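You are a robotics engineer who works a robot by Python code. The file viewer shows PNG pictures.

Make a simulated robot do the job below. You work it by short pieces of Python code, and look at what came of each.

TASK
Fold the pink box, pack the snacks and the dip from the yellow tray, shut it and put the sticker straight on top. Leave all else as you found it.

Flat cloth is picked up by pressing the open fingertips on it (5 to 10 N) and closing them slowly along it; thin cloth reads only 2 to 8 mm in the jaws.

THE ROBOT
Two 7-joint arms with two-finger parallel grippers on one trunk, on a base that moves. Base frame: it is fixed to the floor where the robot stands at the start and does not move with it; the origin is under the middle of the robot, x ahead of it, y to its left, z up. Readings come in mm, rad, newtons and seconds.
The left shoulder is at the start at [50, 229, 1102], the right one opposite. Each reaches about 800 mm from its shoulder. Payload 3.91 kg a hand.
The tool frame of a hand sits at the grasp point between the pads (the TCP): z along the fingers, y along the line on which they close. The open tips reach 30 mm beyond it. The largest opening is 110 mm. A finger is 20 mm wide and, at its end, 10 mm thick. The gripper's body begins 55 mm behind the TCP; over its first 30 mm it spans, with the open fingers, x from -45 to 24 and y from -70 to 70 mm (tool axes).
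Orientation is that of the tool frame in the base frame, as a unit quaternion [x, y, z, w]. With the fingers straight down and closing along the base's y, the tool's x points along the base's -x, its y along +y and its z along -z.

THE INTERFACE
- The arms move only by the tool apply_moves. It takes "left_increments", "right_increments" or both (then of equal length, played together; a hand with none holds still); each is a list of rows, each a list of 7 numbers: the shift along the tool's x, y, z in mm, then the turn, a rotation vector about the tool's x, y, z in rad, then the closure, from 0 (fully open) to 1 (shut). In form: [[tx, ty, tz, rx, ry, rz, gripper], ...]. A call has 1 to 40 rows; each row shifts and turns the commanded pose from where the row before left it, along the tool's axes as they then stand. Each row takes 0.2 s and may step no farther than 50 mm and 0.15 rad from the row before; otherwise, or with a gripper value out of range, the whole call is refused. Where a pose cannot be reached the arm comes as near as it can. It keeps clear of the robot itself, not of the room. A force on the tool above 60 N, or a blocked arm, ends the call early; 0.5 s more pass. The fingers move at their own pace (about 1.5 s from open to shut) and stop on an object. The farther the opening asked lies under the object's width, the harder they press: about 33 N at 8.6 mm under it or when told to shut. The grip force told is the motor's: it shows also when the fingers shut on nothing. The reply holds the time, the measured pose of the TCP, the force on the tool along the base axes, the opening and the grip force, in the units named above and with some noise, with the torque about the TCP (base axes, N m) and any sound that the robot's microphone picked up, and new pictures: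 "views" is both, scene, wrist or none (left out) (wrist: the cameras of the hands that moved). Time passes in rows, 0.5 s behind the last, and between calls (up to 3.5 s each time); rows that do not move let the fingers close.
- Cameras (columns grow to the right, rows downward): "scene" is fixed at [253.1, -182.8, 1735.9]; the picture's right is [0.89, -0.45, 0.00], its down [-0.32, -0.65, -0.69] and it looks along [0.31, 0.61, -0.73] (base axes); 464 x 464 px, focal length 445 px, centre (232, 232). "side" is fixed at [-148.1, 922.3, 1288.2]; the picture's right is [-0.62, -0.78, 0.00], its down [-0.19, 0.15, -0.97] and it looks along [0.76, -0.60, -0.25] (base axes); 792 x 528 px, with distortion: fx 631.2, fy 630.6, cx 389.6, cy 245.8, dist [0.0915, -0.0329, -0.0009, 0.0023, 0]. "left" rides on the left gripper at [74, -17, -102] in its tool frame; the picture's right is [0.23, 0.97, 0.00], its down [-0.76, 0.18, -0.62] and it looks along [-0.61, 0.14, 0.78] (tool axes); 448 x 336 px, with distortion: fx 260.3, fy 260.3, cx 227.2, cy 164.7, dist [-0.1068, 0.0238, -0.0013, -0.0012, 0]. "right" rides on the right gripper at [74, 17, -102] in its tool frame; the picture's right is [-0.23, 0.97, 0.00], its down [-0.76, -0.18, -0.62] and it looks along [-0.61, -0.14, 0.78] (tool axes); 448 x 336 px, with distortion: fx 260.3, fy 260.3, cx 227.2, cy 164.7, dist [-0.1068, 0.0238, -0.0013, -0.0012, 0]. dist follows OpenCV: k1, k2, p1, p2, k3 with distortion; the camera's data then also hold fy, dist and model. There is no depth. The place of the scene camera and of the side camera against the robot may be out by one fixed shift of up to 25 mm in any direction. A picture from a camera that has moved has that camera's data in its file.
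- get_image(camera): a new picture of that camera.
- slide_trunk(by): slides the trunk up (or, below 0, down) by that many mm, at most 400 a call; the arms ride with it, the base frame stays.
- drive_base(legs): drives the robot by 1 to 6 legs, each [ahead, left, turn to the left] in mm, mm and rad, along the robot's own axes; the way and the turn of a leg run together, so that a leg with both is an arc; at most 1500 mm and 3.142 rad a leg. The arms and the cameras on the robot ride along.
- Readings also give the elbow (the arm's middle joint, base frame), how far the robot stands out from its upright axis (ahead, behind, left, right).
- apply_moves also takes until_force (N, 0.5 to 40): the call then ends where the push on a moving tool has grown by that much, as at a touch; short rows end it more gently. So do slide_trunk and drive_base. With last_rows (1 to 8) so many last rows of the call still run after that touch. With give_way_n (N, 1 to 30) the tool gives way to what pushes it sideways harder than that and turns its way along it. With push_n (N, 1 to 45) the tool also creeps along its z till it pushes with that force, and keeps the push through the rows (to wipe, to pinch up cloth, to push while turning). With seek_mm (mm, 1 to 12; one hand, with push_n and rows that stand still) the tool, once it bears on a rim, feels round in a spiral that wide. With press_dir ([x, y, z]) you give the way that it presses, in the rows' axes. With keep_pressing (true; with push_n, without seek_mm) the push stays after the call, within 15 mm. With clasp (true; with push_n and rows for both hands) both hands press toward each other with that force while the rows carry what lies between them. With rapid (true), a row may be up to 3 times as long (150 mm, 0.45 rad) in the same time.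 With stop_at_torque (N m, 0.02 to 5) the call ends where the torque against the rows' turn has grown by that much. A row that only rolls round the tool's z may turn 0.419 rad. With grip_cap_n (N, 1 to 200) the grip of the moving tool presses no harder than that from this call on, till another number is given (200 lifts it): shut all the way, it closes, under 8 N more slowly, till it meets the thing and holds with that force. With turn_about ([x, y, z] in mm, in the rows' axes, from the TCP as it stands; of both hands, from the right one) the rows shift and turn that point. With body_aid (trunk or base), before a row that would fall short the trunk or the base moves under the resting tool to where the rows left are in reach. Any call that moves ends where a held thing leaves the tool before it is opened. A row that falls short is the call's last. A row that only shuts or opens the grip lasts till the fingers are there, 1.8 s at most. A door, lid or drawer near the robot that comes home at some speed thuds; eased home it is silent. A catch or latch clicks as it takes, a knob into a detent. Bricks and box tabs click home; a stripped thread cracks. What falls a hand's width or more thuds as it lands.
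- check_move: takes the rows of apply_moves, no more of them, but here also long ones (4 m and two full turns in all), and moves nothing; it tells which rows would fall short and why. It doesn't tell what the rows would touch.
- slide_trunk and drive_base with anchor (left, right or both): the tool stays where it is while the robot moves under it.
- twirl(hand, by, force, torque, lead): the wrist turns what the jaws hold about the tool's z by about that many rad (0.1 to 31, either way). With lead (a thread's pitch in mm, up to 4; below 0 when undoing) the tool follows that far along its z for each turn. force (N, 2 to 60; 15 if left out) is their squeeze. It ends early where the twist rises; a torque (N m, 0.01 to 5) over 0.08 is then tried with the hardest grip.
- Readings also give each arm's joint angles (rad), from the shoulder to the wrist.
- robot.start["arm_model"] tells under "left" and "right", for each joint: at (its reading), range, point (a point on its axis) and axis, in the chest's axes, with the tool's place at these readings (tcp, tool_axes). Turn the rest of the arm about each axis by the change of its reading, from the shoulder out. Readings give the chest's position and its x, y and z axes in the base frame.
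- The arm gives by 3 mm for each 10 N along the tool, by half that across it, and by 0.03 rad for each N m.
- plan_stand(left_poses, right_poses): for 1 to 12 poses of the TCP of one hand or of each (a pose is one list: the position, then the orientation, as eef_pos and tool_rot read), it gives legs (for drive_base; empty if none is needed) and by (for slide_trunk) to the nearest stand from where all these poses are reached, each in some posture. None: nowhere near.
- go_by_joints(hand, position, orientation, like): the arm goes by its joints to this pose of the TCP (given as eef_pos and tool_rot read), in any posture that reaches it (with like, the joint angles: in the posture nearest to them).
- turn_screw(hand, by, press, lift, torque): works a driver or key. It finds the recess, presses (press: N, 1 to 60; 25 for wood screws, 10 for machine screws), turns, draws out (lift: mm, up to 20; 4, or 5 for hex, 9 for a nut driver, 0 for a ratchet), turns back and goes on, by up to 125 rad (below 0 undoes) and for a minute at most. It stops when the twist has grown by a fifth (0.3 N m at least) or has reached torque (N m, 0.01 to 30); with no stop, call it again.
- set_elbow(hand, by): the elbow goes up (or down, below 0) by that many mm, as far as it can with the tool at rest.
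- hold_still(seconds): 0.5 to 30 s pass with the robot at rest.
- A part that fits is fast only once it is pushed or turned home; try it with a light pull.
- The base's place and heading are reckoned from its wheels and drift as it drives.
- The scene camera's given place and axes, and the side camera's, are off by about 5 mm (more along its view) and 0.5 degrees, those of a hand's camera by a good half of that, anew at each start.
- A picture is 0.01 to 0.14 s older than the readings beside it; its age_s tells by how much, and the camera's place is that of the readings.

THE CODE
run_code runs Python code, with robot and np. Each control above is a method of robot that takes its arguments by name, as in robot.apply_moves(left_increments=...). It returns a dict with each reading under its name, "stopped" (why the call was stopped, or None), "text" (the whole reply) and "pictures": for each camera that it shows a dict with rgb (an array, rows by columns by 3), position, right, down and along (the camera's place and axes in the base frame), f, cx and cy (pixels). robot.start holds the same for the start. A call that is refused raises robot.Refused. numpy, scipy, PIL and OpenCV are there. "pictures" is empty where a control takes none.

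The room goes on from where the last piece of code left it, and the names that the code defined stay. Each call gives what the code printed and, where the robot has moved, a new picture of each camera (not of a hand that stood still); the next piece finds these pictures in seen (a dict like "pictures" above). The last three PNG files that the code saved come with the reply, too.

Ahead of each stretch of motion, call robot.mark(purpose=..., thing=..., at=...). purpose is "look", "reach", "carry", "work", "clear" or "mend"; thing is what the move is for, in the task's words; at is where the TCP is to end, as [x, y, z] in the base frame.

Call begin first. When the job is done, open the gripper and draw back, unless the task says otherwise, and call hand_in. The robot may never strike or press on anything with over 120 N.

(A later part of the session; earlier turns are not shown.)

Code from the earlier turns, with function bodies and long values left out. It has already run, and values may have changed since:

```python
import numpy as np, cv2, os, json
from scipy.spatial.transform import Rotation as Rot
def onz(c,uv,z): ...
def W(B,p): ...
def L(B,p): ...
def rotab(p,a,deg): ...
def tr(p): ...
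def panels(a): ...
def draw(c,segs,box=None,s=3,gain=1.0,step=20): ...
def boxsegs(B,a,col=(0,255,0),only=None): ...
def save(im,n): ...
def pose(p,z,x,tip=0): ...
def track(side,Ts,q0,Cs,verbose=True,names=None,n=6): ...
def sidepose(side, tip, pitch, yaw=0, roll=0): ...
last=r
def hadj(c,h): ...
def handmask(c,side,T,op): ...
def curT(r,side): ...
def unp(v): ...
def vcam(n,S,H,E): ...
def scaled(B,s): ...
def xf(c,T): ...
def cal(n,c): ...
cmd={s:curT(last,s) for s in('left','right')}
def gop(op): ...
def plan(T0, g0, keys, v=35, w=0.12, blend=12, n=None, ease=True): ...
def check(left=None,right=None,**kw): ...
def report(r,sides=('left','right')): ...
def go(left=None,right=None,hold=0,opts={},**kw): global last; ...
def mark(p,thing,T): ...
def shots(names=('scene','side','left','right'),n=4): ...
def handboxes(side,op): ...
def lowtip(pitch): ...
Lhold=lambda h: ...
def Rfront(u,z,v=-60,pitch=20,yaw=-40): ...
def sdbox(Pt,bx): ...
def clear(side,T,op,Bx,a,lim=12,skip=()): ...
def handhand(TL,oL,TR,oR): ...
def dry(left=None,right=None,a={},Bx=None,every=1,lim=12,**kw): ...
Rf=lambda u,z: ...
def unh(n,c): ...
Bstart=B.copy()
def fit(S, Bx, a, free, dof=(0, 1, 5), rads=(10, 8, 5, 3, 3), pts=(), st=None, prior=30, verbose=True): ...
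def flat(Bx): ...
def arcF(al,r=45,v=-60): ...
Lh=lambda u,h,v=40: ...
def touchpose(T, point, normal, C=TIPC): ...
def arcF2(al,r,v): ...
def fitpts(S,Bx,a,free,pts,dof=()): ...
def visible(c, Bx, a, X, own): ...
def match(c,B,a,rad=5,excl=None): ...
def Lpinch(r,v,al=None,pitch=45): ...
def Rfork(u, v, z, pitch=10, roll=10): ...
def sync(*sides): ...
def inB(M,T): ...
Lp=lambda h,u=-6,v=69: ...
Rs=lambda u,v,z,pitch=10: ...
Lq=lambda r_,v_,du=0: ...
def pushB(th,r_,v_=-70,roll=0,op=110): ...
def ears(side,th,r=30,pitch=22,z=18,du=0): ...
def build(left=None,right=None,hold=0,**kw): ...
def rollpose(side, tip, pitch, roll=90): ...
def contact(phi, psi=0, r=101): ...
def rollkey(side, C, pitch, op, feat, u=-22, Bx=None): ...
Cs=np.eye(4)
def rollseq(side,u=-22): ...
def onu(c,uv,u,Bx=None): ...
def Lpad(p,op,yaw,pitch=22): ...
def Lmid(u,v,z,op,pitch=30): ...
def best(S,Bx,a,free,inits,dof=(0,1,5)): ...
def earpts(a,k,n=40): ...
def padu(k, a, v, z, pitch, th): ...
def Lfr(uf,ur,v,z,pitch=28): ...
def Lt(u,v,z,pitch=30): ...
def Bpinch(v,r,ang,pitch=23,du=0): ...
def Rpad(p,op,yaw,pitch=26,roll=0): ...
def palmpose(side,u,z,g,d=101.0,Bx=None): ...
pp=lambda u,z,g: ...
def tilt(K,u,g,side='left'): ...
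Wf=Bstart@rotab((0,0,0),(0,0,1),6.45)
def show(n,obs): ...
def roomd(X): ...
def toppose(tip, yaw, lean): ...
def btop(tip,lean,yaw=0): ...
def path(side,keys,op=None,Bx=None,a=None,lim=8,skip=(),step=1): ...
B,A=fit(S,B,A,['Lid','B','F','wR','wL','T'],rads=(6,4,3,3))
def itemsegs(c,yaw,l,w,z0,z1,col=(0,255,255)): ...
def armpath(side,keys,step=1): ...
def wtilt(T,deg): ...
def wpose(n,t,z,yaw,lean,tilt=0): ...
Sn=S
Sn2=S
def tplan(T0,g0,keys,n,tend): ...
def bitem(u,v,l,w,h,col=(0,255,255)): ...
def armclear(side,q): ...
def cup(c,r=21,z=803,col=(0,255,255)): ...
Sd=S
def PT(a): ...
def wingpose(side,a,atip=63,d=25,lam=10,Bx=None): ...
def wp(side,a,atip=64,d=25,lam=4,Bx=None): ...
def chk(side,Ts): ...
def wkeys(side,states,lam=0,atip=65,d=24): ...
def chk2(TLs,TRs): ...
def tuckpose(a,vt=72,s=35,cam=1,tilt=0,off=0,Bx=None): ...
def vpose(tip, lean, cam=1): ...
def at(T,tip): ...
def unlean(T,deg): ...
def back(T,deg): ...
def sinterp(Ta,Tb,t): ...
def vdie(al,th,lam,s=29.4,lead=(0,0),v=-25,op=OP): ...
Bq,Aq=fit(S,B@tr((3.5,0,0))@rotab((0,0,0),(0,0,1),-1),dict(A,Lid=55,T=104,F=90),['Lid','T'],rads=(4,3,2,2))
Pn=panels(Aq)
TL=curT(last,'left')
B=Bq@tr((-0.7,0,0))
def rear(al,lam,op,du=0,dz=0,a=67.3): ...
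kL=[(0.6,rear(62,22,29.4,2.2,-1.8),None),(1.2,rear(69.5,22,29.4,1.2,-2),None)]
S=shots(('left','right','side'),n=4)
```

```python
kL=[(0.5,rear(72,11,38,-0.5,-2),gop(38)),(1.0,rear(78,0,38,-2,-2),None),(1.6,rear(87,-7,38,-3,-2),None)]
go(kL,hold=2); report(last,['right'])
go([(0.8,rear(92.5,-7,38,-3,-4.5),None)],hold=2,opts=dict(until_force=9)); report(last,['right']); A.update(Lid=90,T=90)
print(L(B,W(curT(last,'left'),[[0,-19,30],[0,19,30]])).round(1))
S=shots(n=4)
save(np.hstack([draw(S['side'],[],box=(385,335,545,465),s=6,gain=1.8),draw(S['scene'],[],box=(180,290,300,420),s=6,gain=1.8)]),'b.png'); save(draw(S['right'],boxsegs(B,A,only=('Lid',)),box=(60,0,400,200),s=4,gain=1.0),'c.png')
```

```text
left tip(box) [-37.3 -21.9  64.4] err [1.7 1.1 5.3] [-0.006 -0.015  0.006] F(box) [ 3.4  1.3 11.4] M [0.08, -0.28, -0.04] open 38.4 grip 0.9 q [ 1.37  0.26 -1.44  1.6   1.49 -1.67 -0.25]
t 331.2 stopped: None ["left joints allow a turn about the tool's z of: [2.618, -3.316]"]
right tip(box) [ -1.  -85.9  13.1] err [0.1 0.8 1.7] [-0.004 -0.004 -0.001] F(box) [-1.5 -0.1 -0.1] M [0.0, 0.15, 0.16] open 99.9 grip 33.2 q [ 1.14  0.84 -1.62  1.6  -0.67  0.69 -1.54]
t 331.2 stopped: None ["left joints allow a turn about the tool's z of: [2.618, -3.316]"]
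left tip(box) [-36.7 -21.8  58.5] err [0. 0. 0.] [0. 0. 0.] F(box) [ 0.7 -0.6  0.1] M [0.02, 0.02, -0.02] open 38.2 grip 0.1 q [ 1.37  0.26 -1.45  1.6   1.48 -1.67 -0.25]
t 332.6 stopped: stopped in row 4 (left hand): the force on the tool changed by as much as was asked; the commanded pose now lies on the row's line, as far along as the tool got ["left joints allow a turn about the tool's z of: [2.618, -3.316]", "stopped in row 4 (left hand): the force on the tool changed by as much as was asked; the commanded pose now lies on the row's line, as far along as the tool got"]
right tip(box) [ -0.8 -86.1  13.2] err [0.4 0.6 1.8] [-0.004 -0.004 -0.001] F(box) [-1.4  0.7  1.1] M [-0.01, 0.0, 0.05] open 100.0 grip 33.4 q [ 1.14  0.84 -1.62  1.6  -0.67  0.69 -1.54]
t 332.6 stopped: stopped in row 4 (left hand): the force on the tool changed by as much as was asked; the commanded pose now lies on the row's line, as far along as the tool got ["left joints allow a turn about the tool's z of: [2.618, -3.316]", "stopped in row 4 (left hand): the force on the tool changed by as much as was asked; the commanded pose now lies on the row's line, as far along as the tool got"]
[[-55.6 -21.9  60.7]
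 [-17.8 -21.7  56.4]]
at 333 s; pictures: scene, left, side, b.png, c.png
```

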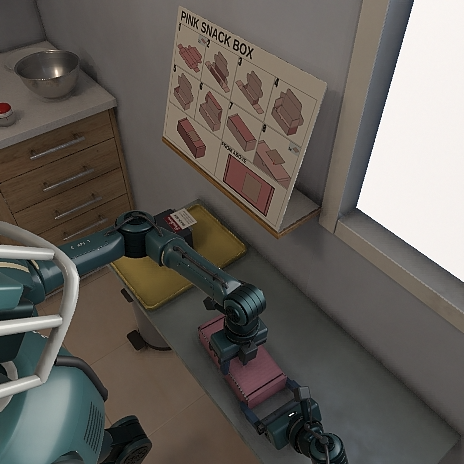

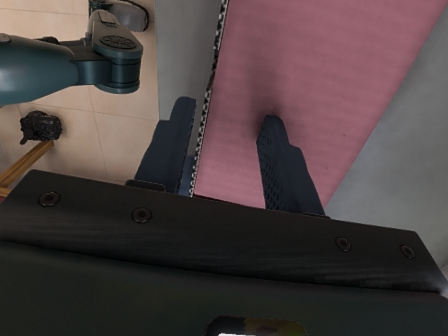

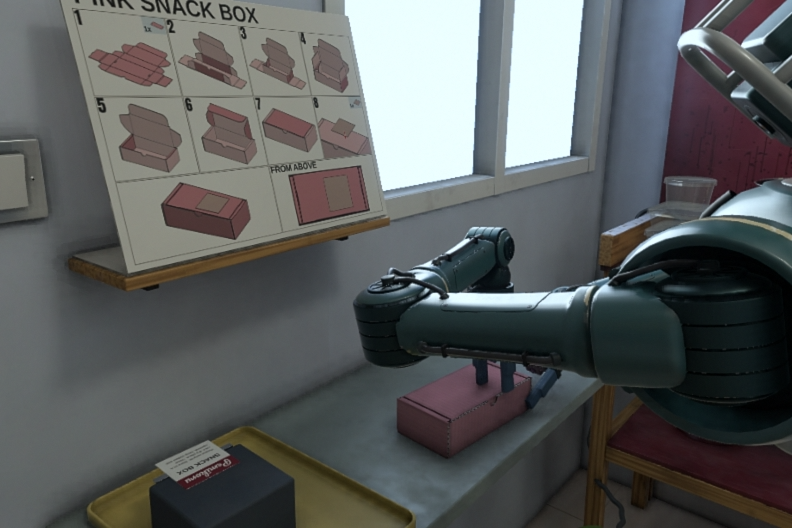

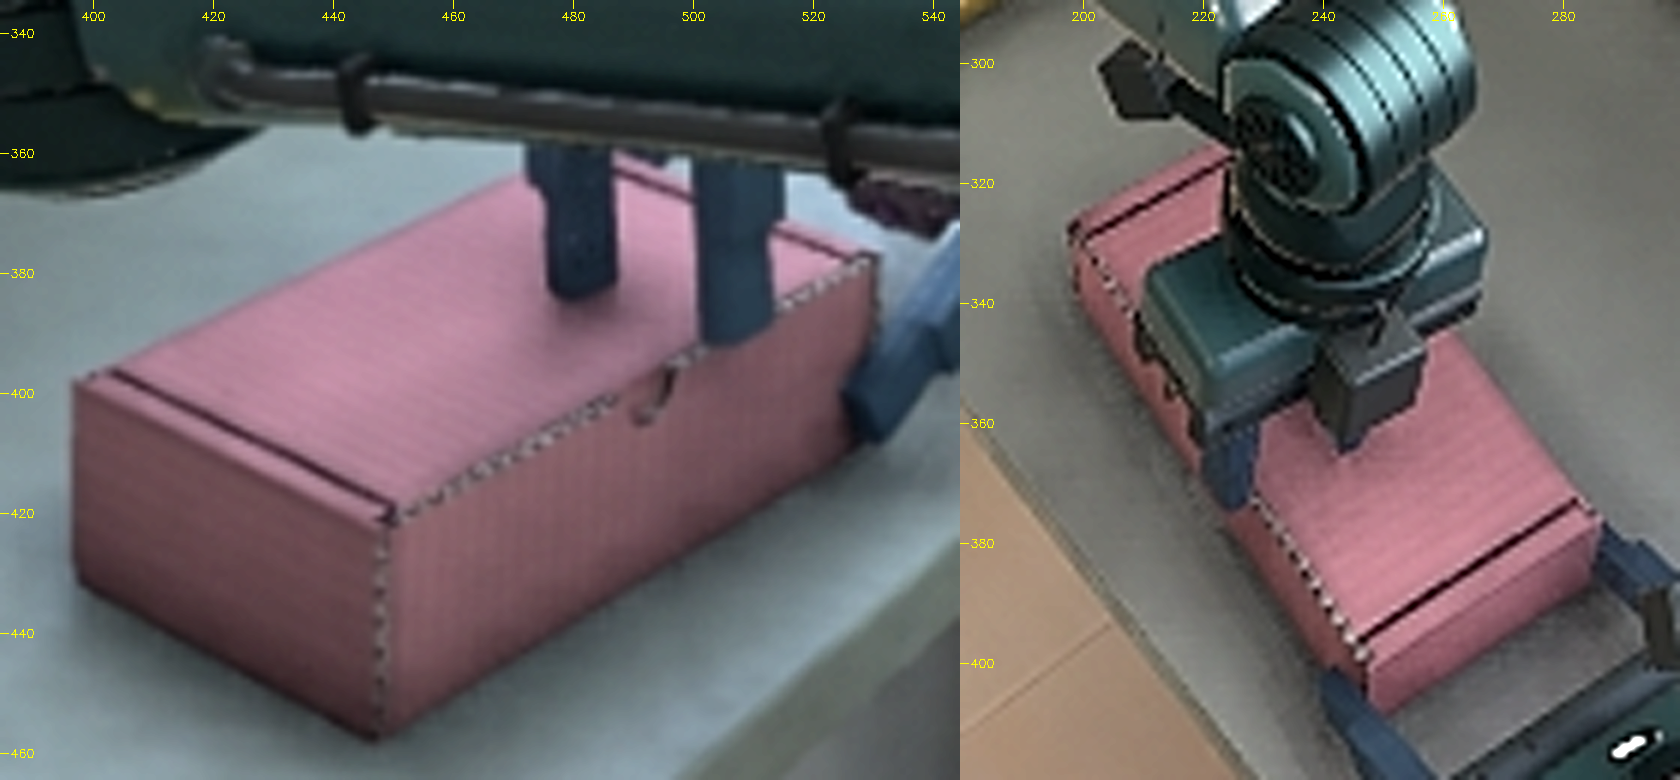

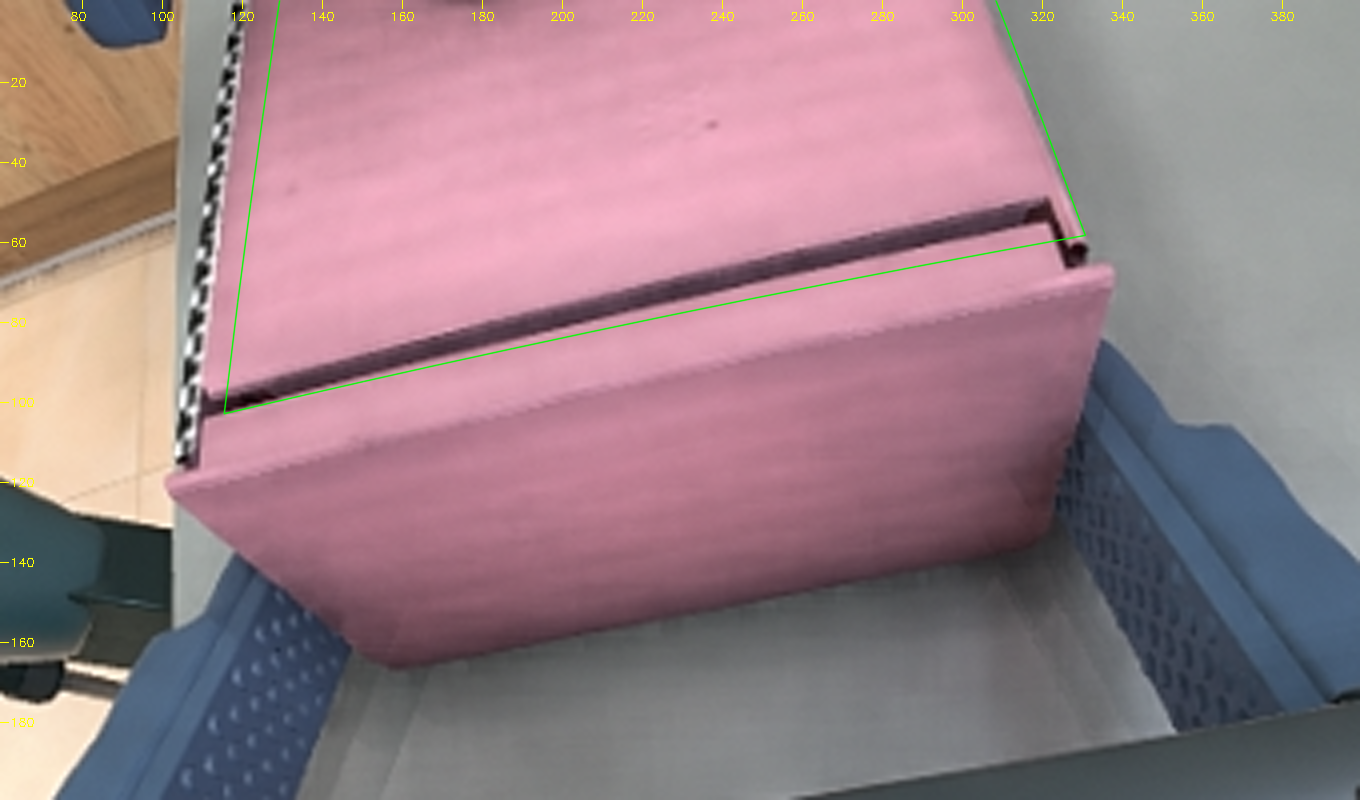

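```python
Sc=S
B=Bstart@tr((1.5,35.3,0))@rotab((0,0,0),(0,0,1),0.3); A.update(Lid=91,T=89,B=90,F=90,wL=88,wR=88)
B,_=fit(S,B,A,[],rads=(4,3,2))
def stpose(n,t,z,psi,cam,pitch=0):
    # pointing along +t, wrist toward the robot by psi; cam=+1 camera toward the wall
    return Wf@tr((n,t,z))@rotab((0,0,0),(0,0,1),-psi)@rotab((0,0,0),(1,0,0),-pitch)@pose((0,0,0),(0,1,0),(cam,0,0),30)
for cam in(1,-1):
    for psi in (8,):
        Tp=stpose(143,428,78,psi,cam)
        print('cam',cam,'rot',np.degrees(Rot.from_matrix(cmd['left'][:3,:3].T@Tp[:3,:3]).magnitude()).round(),clear('left',Tp,20,B,A,20))
        Tq=stpose(143,385,80,psi,cam)
        Ts=[tr((0,0,40))@cmd['left']]+[tr((0,0,30))@sinterp(cmd['left'],Tq,x) for x in(0.25,0.5,0.75)]+[Tq,Tp]
        out=track('left',Ts,last['left_joint angles'],Cs); print(armclear('left',out[-1][0]))
        print(robot.check_move(left_increments=chk('left',Ts))['text'][:400])
```

```text
pose vs start [ 1.9 34.9  0. ] [0.  0.  1.1] {} {'scene': (38, 0.27), 'side': (64, 0.99), 'left': (42, 0.44), 'right': (44, 0.51)} []
cam 1 rot 117.0 [(-0.6, 'f+2', 'disp'), (1.8, 'f+', 'disp'), (6.0, 'body', 'tray'), (7.0, 'f-', 'sticker'), (7.0, 'f-2', 'sticker'), (8.0, 'f-2', 'disp'), (8.2, 'f-', 'disp')]
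0 [ 1.58  0.26 -1.6   1.59  1.69 -1.58 -0.25] err 0.0 elbow [354. 291.   3.] wrist [446.   4.  -4.]
1 [ 1.74  0.24 -1.87  1.49  1.71 -1.73 -0.76] err 0.0 elbow [353. 283.  45.] wrist [474.  17. -25.]
2 [ 1.8   0.19 -2.13  1.41  1.61 -1.85 -1.27] err 0.0 elbow [352. 272.  59.] wrist [499.  42. -67.]
3 [ 1.74  0.19 -2.33  1.3   1.35 -1.95 -1.76] err 0.0 elbow [355. 274.  37.] wrist [ 522.   91. -133.]
4 [ 1.47  0.25 -2.38  1.01  0.88 -2.01 -2.3 ] err 0.5 elbow [351. 291. -44.] wrist [ 545.  172. -241.]
5 [ 1.43  0.39 -2.26  1.06  0.69 -2.01 -2.35] err 2.7 elbow [338. 332. -54.] wrist [ 540.  214. -243.]
{}
every row is in reach
cam -1 rot 123.0 [(-0.6, 'f-2', 'disp'), (1.8, 'f-', 'disp'), (6.0, 'body', 'tray'), (7.0, 'f+', 'sticker'), (7.0, 'f+2', 'sticker'), (8.0, 'f+2', 'disp'), (8.2, 'f+', 'disp')]
0 [ 1.58  0.26 -1.6   1.59  1.69 -1.58 -0.25] err 0.0 elbow [354. 291.   3.] wrist [446.   4.  -4.]
1 [ 1.74  0.23 -1.88  1.49  1.72 -1.72  0.02] err 0.0 elbow [352. 282.  47.] wrist [474.  17. -25.]
2 [ 1.8   0.19 -2.14  1.41  1.61 -1.85  0.3 ] err 0.0 elbow [352. 271.  60.] wrist [499.  42. -67.]
3 [ 1.73  0.2  -2.32  1.3   1.34 -1.96  0.59] err 0.0 elbow [355. 276.  36.] wrist [ 522.   91. -133.]
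4 [ 1.46  0.26 -2.35  1.01  0.85 -2.01  0.83] err 4.7 elbow [350. 294. -47.] wrist [ 545.  172. -241.]
5 [ 1.42  0.4  -2.23  1.06  0.66 -2.01  0.78] err 5.9 elbow [337. 334. -56.] wrist [ 540.  214. -243.]
{}
every row is in reach
at 333 s; pictures: scene, side
```

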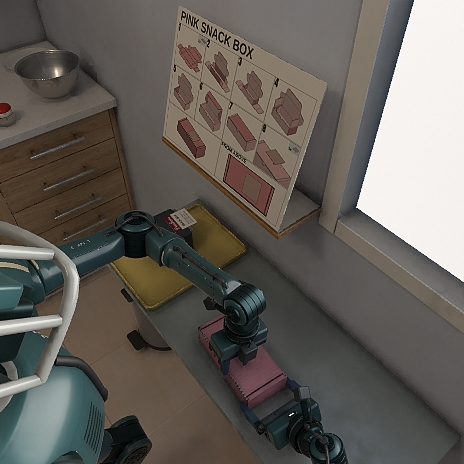

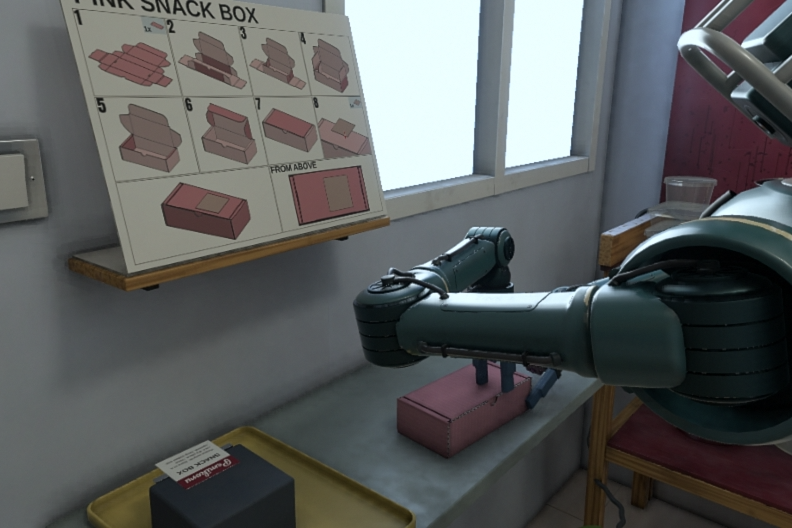

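```python
for z in (860.5,861.5):
    print(z,[L(Wf,onz(Sd['left'],p,z)).round(1).tolist() for p in [(57.5,104.7),(260,150.5),(338,116)]],[L(Wf,onz(Sn['left'],p,z)).round(1).tolist() for p in [(371,81.5),(297.3,72.7),(341,41.5)]],[L(Wf,onz(Sn2['left'],p,z)).round(1).tolist() for p in [(356.7,67.5),(215.7,28.5)]])
Tq=stpose(139,388,81,8,1,pitch=11); TL0=cmd['left']; TR0=cmd['right']
def atw(T,p): return tr(W(Wf,p)-W(T,[0,0,30]))@T
kL=[(0.6,tr((0,0,26))@TL0,None),(1.5,atw(sinterp(TL0,Tq,0.27),(10,105,100)),gop(26)),(2.4,atw(sinterp(TL0,Tq,0.58),(75,235,100)),None),(3.2,atw(sinterp(TL0,Tq,0.85),(124,340,90)),None),(3.9,Tq,None)]
Rhov=B@sidepose('right',(0,-78,96),56)
kR=[(0.4,TR0,gop(110)),(0.5,TR0,None),(1.3,at(sinterp(TR0,Rhov,0.1),(0,-122,42)),None),(2.3,at(sinterp(TR0,Rhov,0.6),(0,-125,90)),gop(70)),(3.9,Rhov,1.0)]
path('left',kL,lim=14); print('-'); path('right',kR,lim=4); armpath('left',kL); check(kL,kR)
P=build(kL,kR); print([handhand(a,30,b,110*(1-g)) for a,b,g in zip(P['left'][0],P['right'][0],P['right'][1])])
```

```text
860.5 [[150.8, 408.8, 77.0], [154.5, 478.3, 77.0], [130.1, 494.5, 77.0]] [[154.1, 409.4, 77.0], [127.5, 396.3, 77.0], [128.7, 410.3, 77.0]] [[152.9, 409.0, 77.0], [127.8, 395.7, 77.0]]
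861.5 [[149.5, 409.6, 78.0], [153.2, 477.8, 78.0], [129.2, 493.8, 78.0]] [[152.4, 409.5, 78.0], [126.4, 396.6, 78.0], [127.6, 410.4, 78.0]] [[152.2, 409.1, 78.0], [127.6, 396.1, 78.0]]
0 [-34. -22.  63.] [(7.9, 'f+', 'Lid'), (12.0, 'f-', 'F')]
20 [ 98. 360.  82.] [(4.1, 'f+', 'disp')]
21 [ 99. 364.  81.] [(0.6, 'f+', 'disp'), (13.8, 'f-', 'disp')]
-
0 [ -1. -88.  11.] [(-2.8, 'f+', 'oR'), (-1.2, 'f+', 'eBR'), (-0.6, 'f-', 'oR'), (-0.2, 'f+', 'B')]
1 [ -1. -88.  11.] [(2.9, 'f+', 'oR')]
2 [ -1. -89.  12.] [(3.0, 'f+', 'oR')]
3 [ -1. -98.  17.] [(3.3, 'f+', 'oR')]
22 rows: every row is in reach
[67.7, 74.8, 81.9, 88.0, 103.4, 122.3, 134.6, 136.6, 132.1, 123.6, 113.5, 111.2, 118.1, 128.6, 142.0, 157.5, 157.1, 158.9, 162.3, 169.0, 176.5, 179.7]
at 333 s; pictures: scene, side
```

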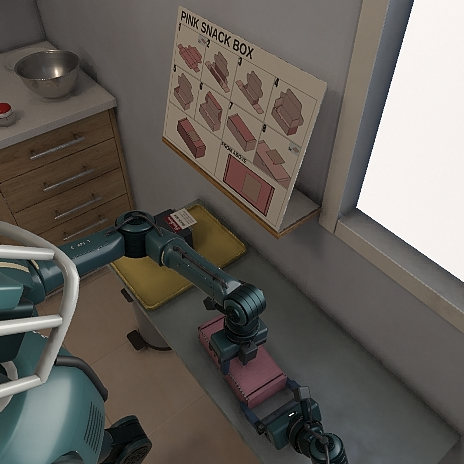

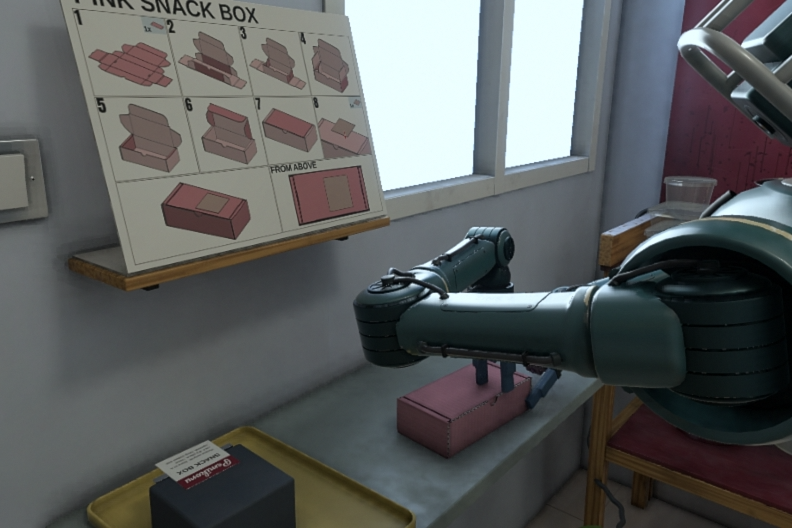

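```python
Tq=stpose(144,389,80,7,1,pitch=11)
kL=[(0.6,tr((0,0,26))@TL0,None),(1.5,atw(sinterp(TL0,Tq,0.27),(12,105,100)),gop(26)),(2.4,atw(sinterp(TL0,Tq,0.58),(82,235,100)),None),(3.2,atw(sinterp(TL0,Tq,0.85),(133,338,90)),None),(3.9,Tq,None)]
mark('reach','sticker',stpose(144.6,430,77,7,1)); go(kL,kR)
S=shots(n=5); print(L(Wf,W(curT(last,'left'),[0,0,30])),last['left_elbow'],armclear('left',last['left_joint angles']))
def poly(P,col=(0,255,0)): return [(P[i],P[(i+1)%len(P)],col) for i in range(len(P))]
STK=W(Wf,[(152.5,409,77),(154.5,478.6,77),(84.6,480.6,77),(82.6,411,77)]); BAR=W(Wf,[(128,396,77),(130.3,494,77),(122,494,77),(119.7,396,77)])
save(draw(S['left'],poly(STK)+poly(BAR,(255,0,0)),box=(130,20,330,210),s=5,gain=1.5),'a.png'); save(draw(S['right'],boxsegs(B,A,only=('Lid','sL','sR','F')),s=3,gain=1.0),'b.png')
```

```text
left tip(box) [104.  365.6  79.8] err [-0.3 -0.4 -0.1] [-0.004  0.011 -0.005] F(box) [-0.4  0.2 -0.9] M [0.04, -0.03, -0.03] open 25.7 grip 0.1 q [ 1.62  0.28 -2.45  1.14  1.1  -1.87 -2.26]
right tip(box) [  0.  -77.7  96.1] err [-0.2  0.3  0.1] [-0.001 -0.004 -0.003] F(box) [-0.7  0.1 -0.1] M [-0.01, -0.01, 0.02] open 0.0 grip 22.6 q [ 1.72  0.72 -1.88  1.8  -1.12  0.85 -0.72]
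t 337.4 stopped: None ["left joints allow a turn about the tool's z of: [0.698, -5.236]", "right joints allow a turn about the tool's z of: [4.363, -2.269]"]
[143.71955188 388.63095862  79.8327134 ] [353.5, 527.2, 1098.0] {}
at 337 s; pictures: scene, right, left, side, a.png, b.png
```

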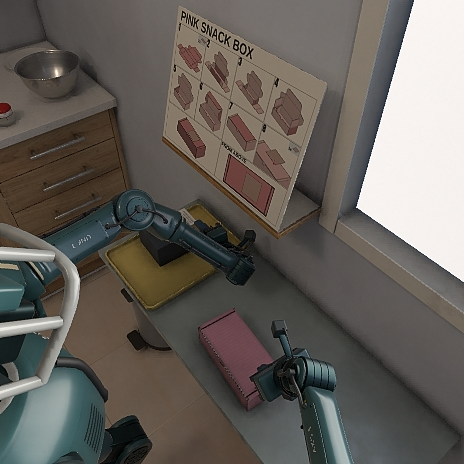

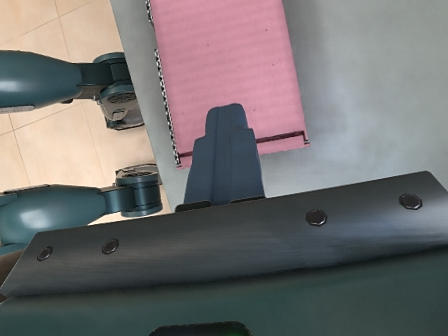

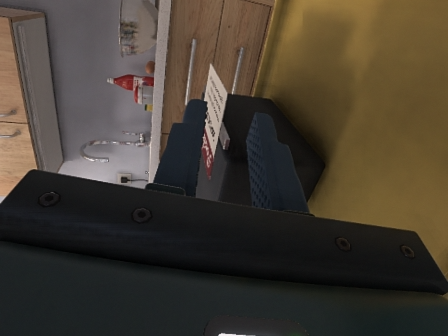

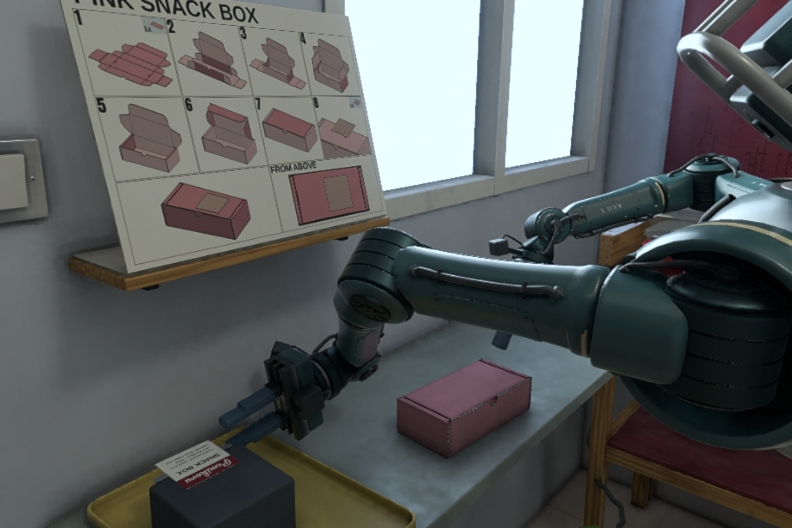

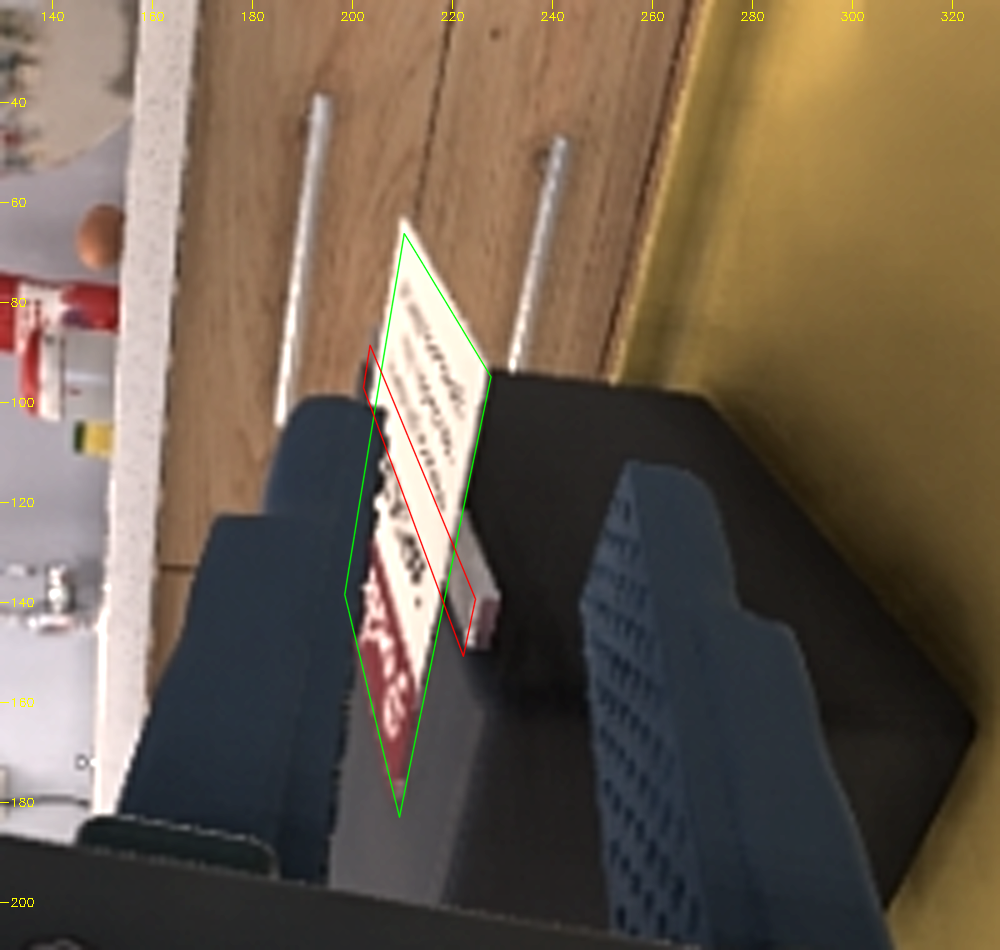

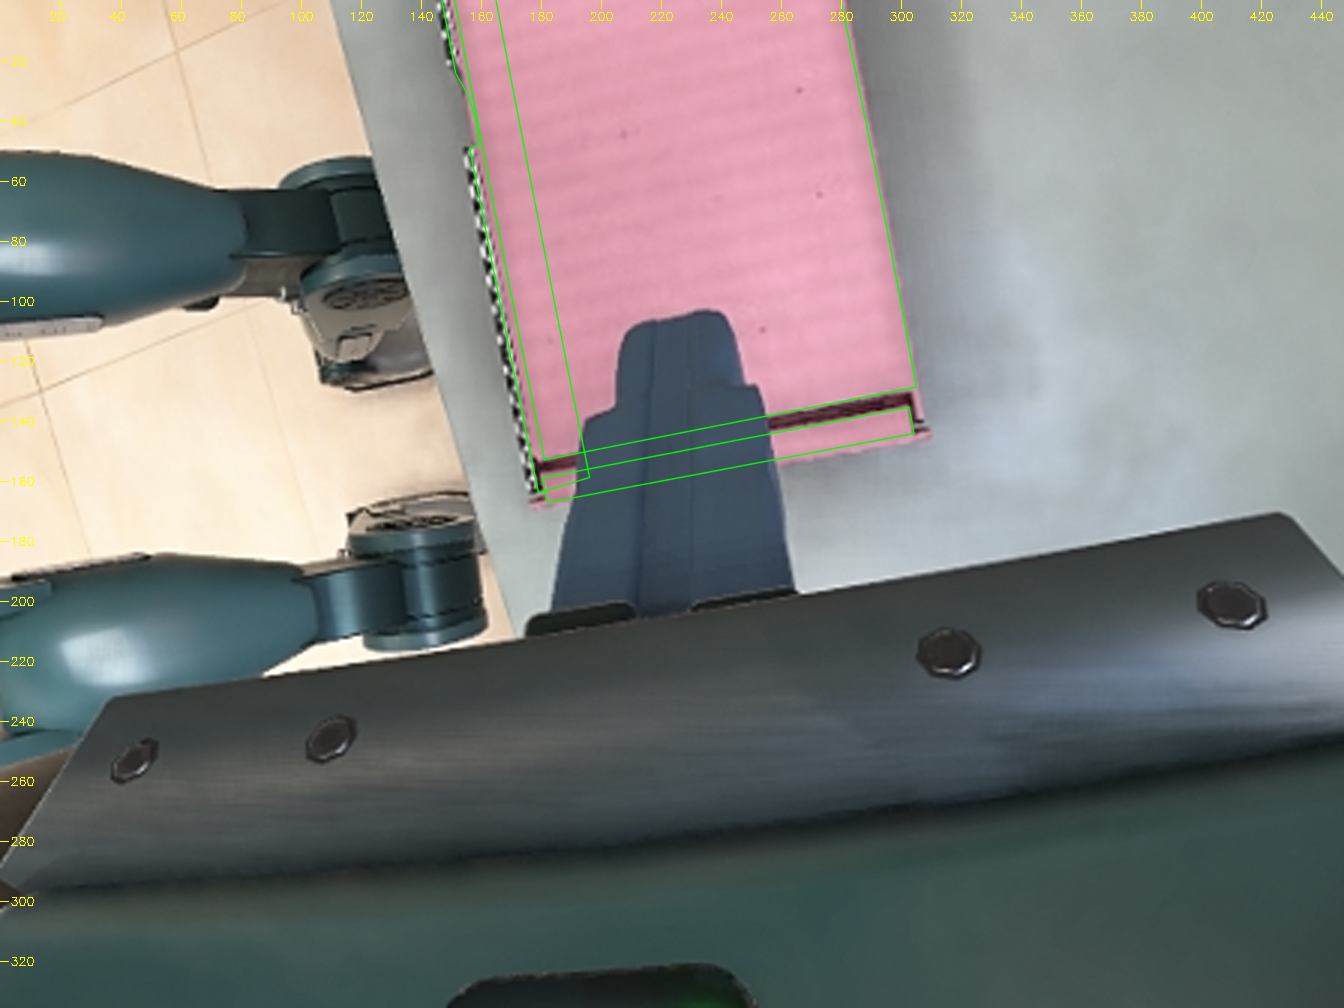

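```python
sync('left'); Sr0=S
Tp=stpose(146,430,77.2,7,1,pitch=1.5)
kL=[(0.5,stpose(145,412,78.5,7,1,pitch=8),None),(1.1,Tp,gop(20))]
path('left',kL,lim=8,skip=()); check(kL)
go(kL,hold=1); print(L(Wf,W(curT(last,'left'),[0,0,30])))
S=shots(('left','side'),n=4)
save(np.hstack([draw(S['left'],poly(STK)+poly(BAR,(255,0,0)),box=(170,30,300,210),s=5,gain=1.5),draw(S['side'],[],box=(130,378,280,528),s=6,gain=2)]),'a.png')
```

```text
0 [104. 371.  80.] [(4.8, 'f+', 'disp')]
1 [103. 382.  79.] [(4.2, 'f+', 'disp'), (6.2, 'f+2', 'disp')]
2 [103. 391.  78.] [(3.9, 'f+', 'disp'), (3.9, 'f+2', 'disp')]
3 [103. 398.  78.] [(3.4, 'f+2', 'disp'), (4.4, 'f+', 'disp')]
4 [103. 404.  77.] [(2.8, 'f+2', 'disp'), (4.8, 'body', 'tray'), (4.9, 'f+', 'disp'), (6.4, 'f-', 'sticker')]
5 [102. 407.  77.] [(3.0, 'f+2', 'disp'), (5.1, 'f+', 'disp'), (6.2, 'f-', 'sticker'), (6.6, 'body', 'tray')]
6 rows: every row is in reach
left tip(box) [102.1 405.5  77. ] err [ 0.1 -1.5 -0.3] [0.003 0.001 0.007] F(box) [-0.1 -0.4  0.5] M [-0.01, 0.02, 0.02] open 19.8 grip 0.1 q [ 1.49  0.33 -2.41  1.02  0.88 -1.94 -2.3 ]
t 339.0 stopped: None ["left joints allow a turn about the tool's z of: [0.698, -5.236]"]
[145.5852395  428.54418699  76.97394397]
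at 339 s; pictures: scene, left, side, a.png
```

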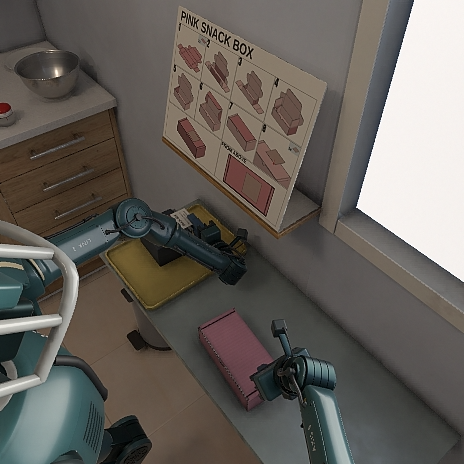

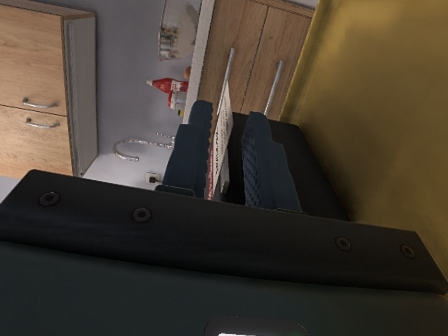

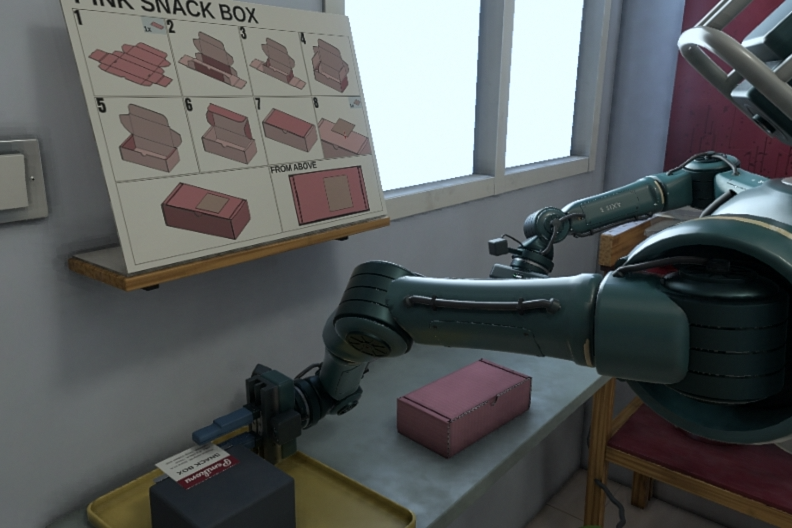

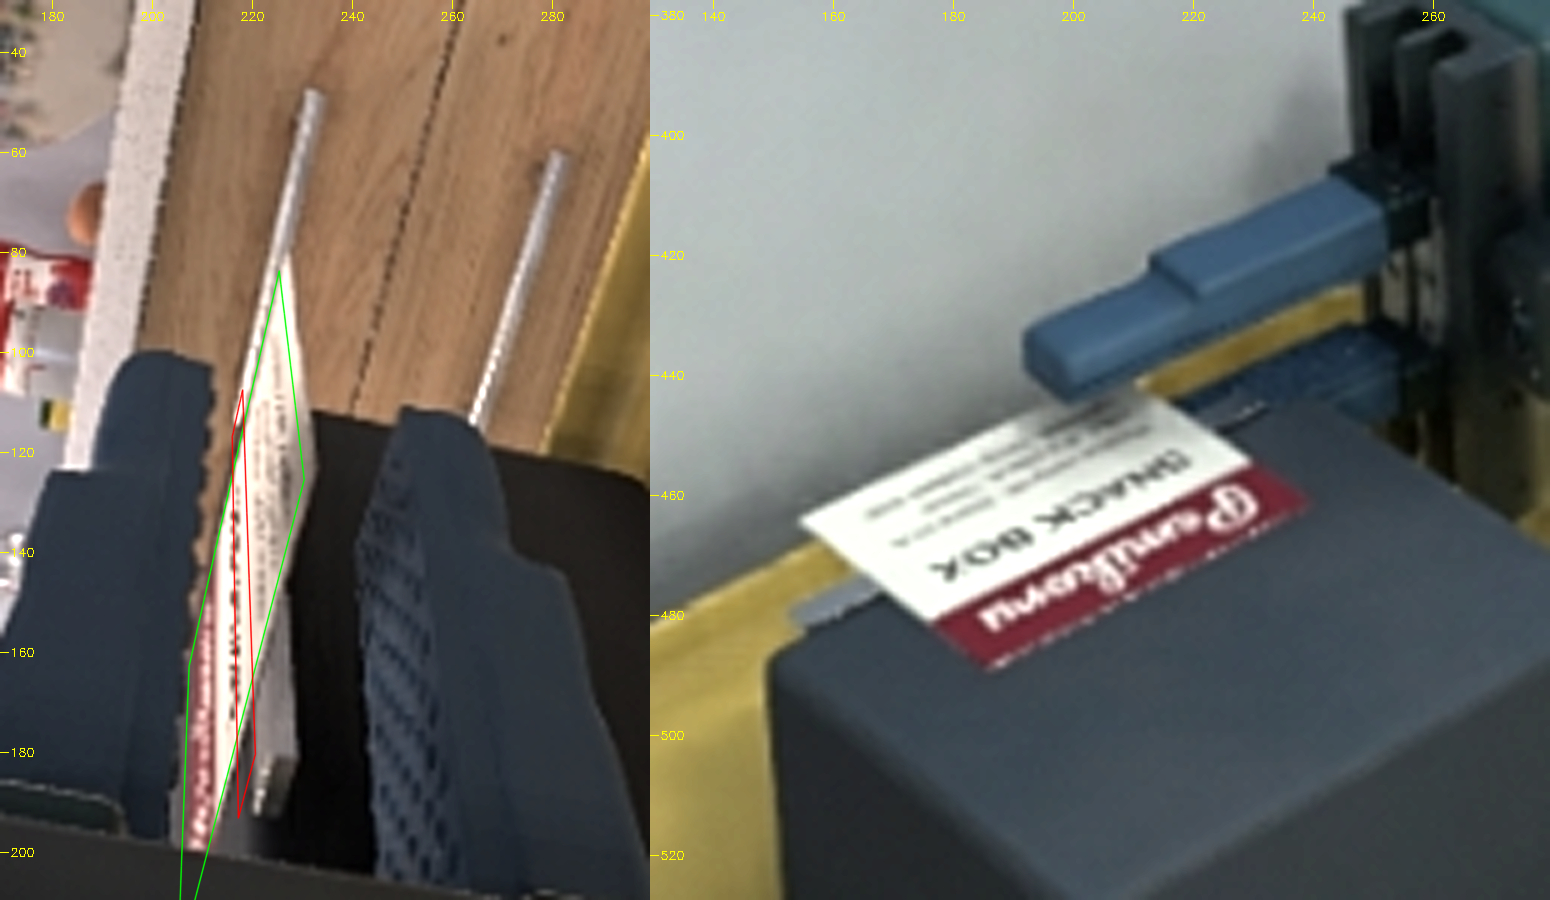

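```python
Tp=stpose(146.6,431.5,77.2,7,1,pitch=1.5)
go([(0.2,Tp,None),(0.5,Tp,1.0)],hold=3); Tg=curT(last,'left')
def peel(deg,dn,dz): return tr(Wf[:3,:3]@[dn,0,dz])@rotab(W(Wf,[84,440,77]),Wf[:3,1],-deg)@Tp
mark('work','sticker',peel(8,8,14))
go([(0.6,peel(6,2,1),None),(1.4,peel(8,8,14),None)],hold=1,opts=dict(until_force=8))
print(L(Wf,W(curT(last,'left'),[0,0,30])))
S=shots(('left','side','scene'),n=4)
save(np.hstack([draw(S['left'],[],box=(170,30,300,210),s=5,gain=1.5),draw(S['side'],[],box=(130,378,280,528),s=6,gain=2)]),'a.png')
```

```text
left tip(box) [102.6 408.7  76.9] err [-0.2  0.2 -0.5] [0.006 0.    0.006] F(box) [0.5 0.6 2.2] M [0.09, 0.02, 0.07] open 0.2 grip 32.6 q [ 1.49  0.33 -2.42  1.02  0.88 -1.93 -2.3 ]
t 340.7 stopped: None ["left joints allow a turn about the tool's z of: [0.698, -5.236]"]
left tip(box) [101.8 407.   79.1] err [0. 0. 0.] [0. 0. 0.] F(box) [-0.5 -0.8 -0.1] M [0.0, 0.0, -0.03] open 0.2 grip 33.0 q [ 1.49  0.34 -2.4   1.04  0.86 -1.95 -2.21]
t 342.1 stopped: stopped in row 4 (left hand): the force on the tool changed by as much as was asked; the commanded pose now lies on the row's line, as far along as the tool got ["left joints allow a turn about the tool's z of: [0.873, -5.236]", "stopped in row 4 (left hand): the force on the tool changed by as much as was asked; the commanded pose now lies on the row's line, as far along as the tool got"]
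[145.38752403 430.12070707  79.13661639]
at 342 s; pictures: scene, left, side, a.png
```

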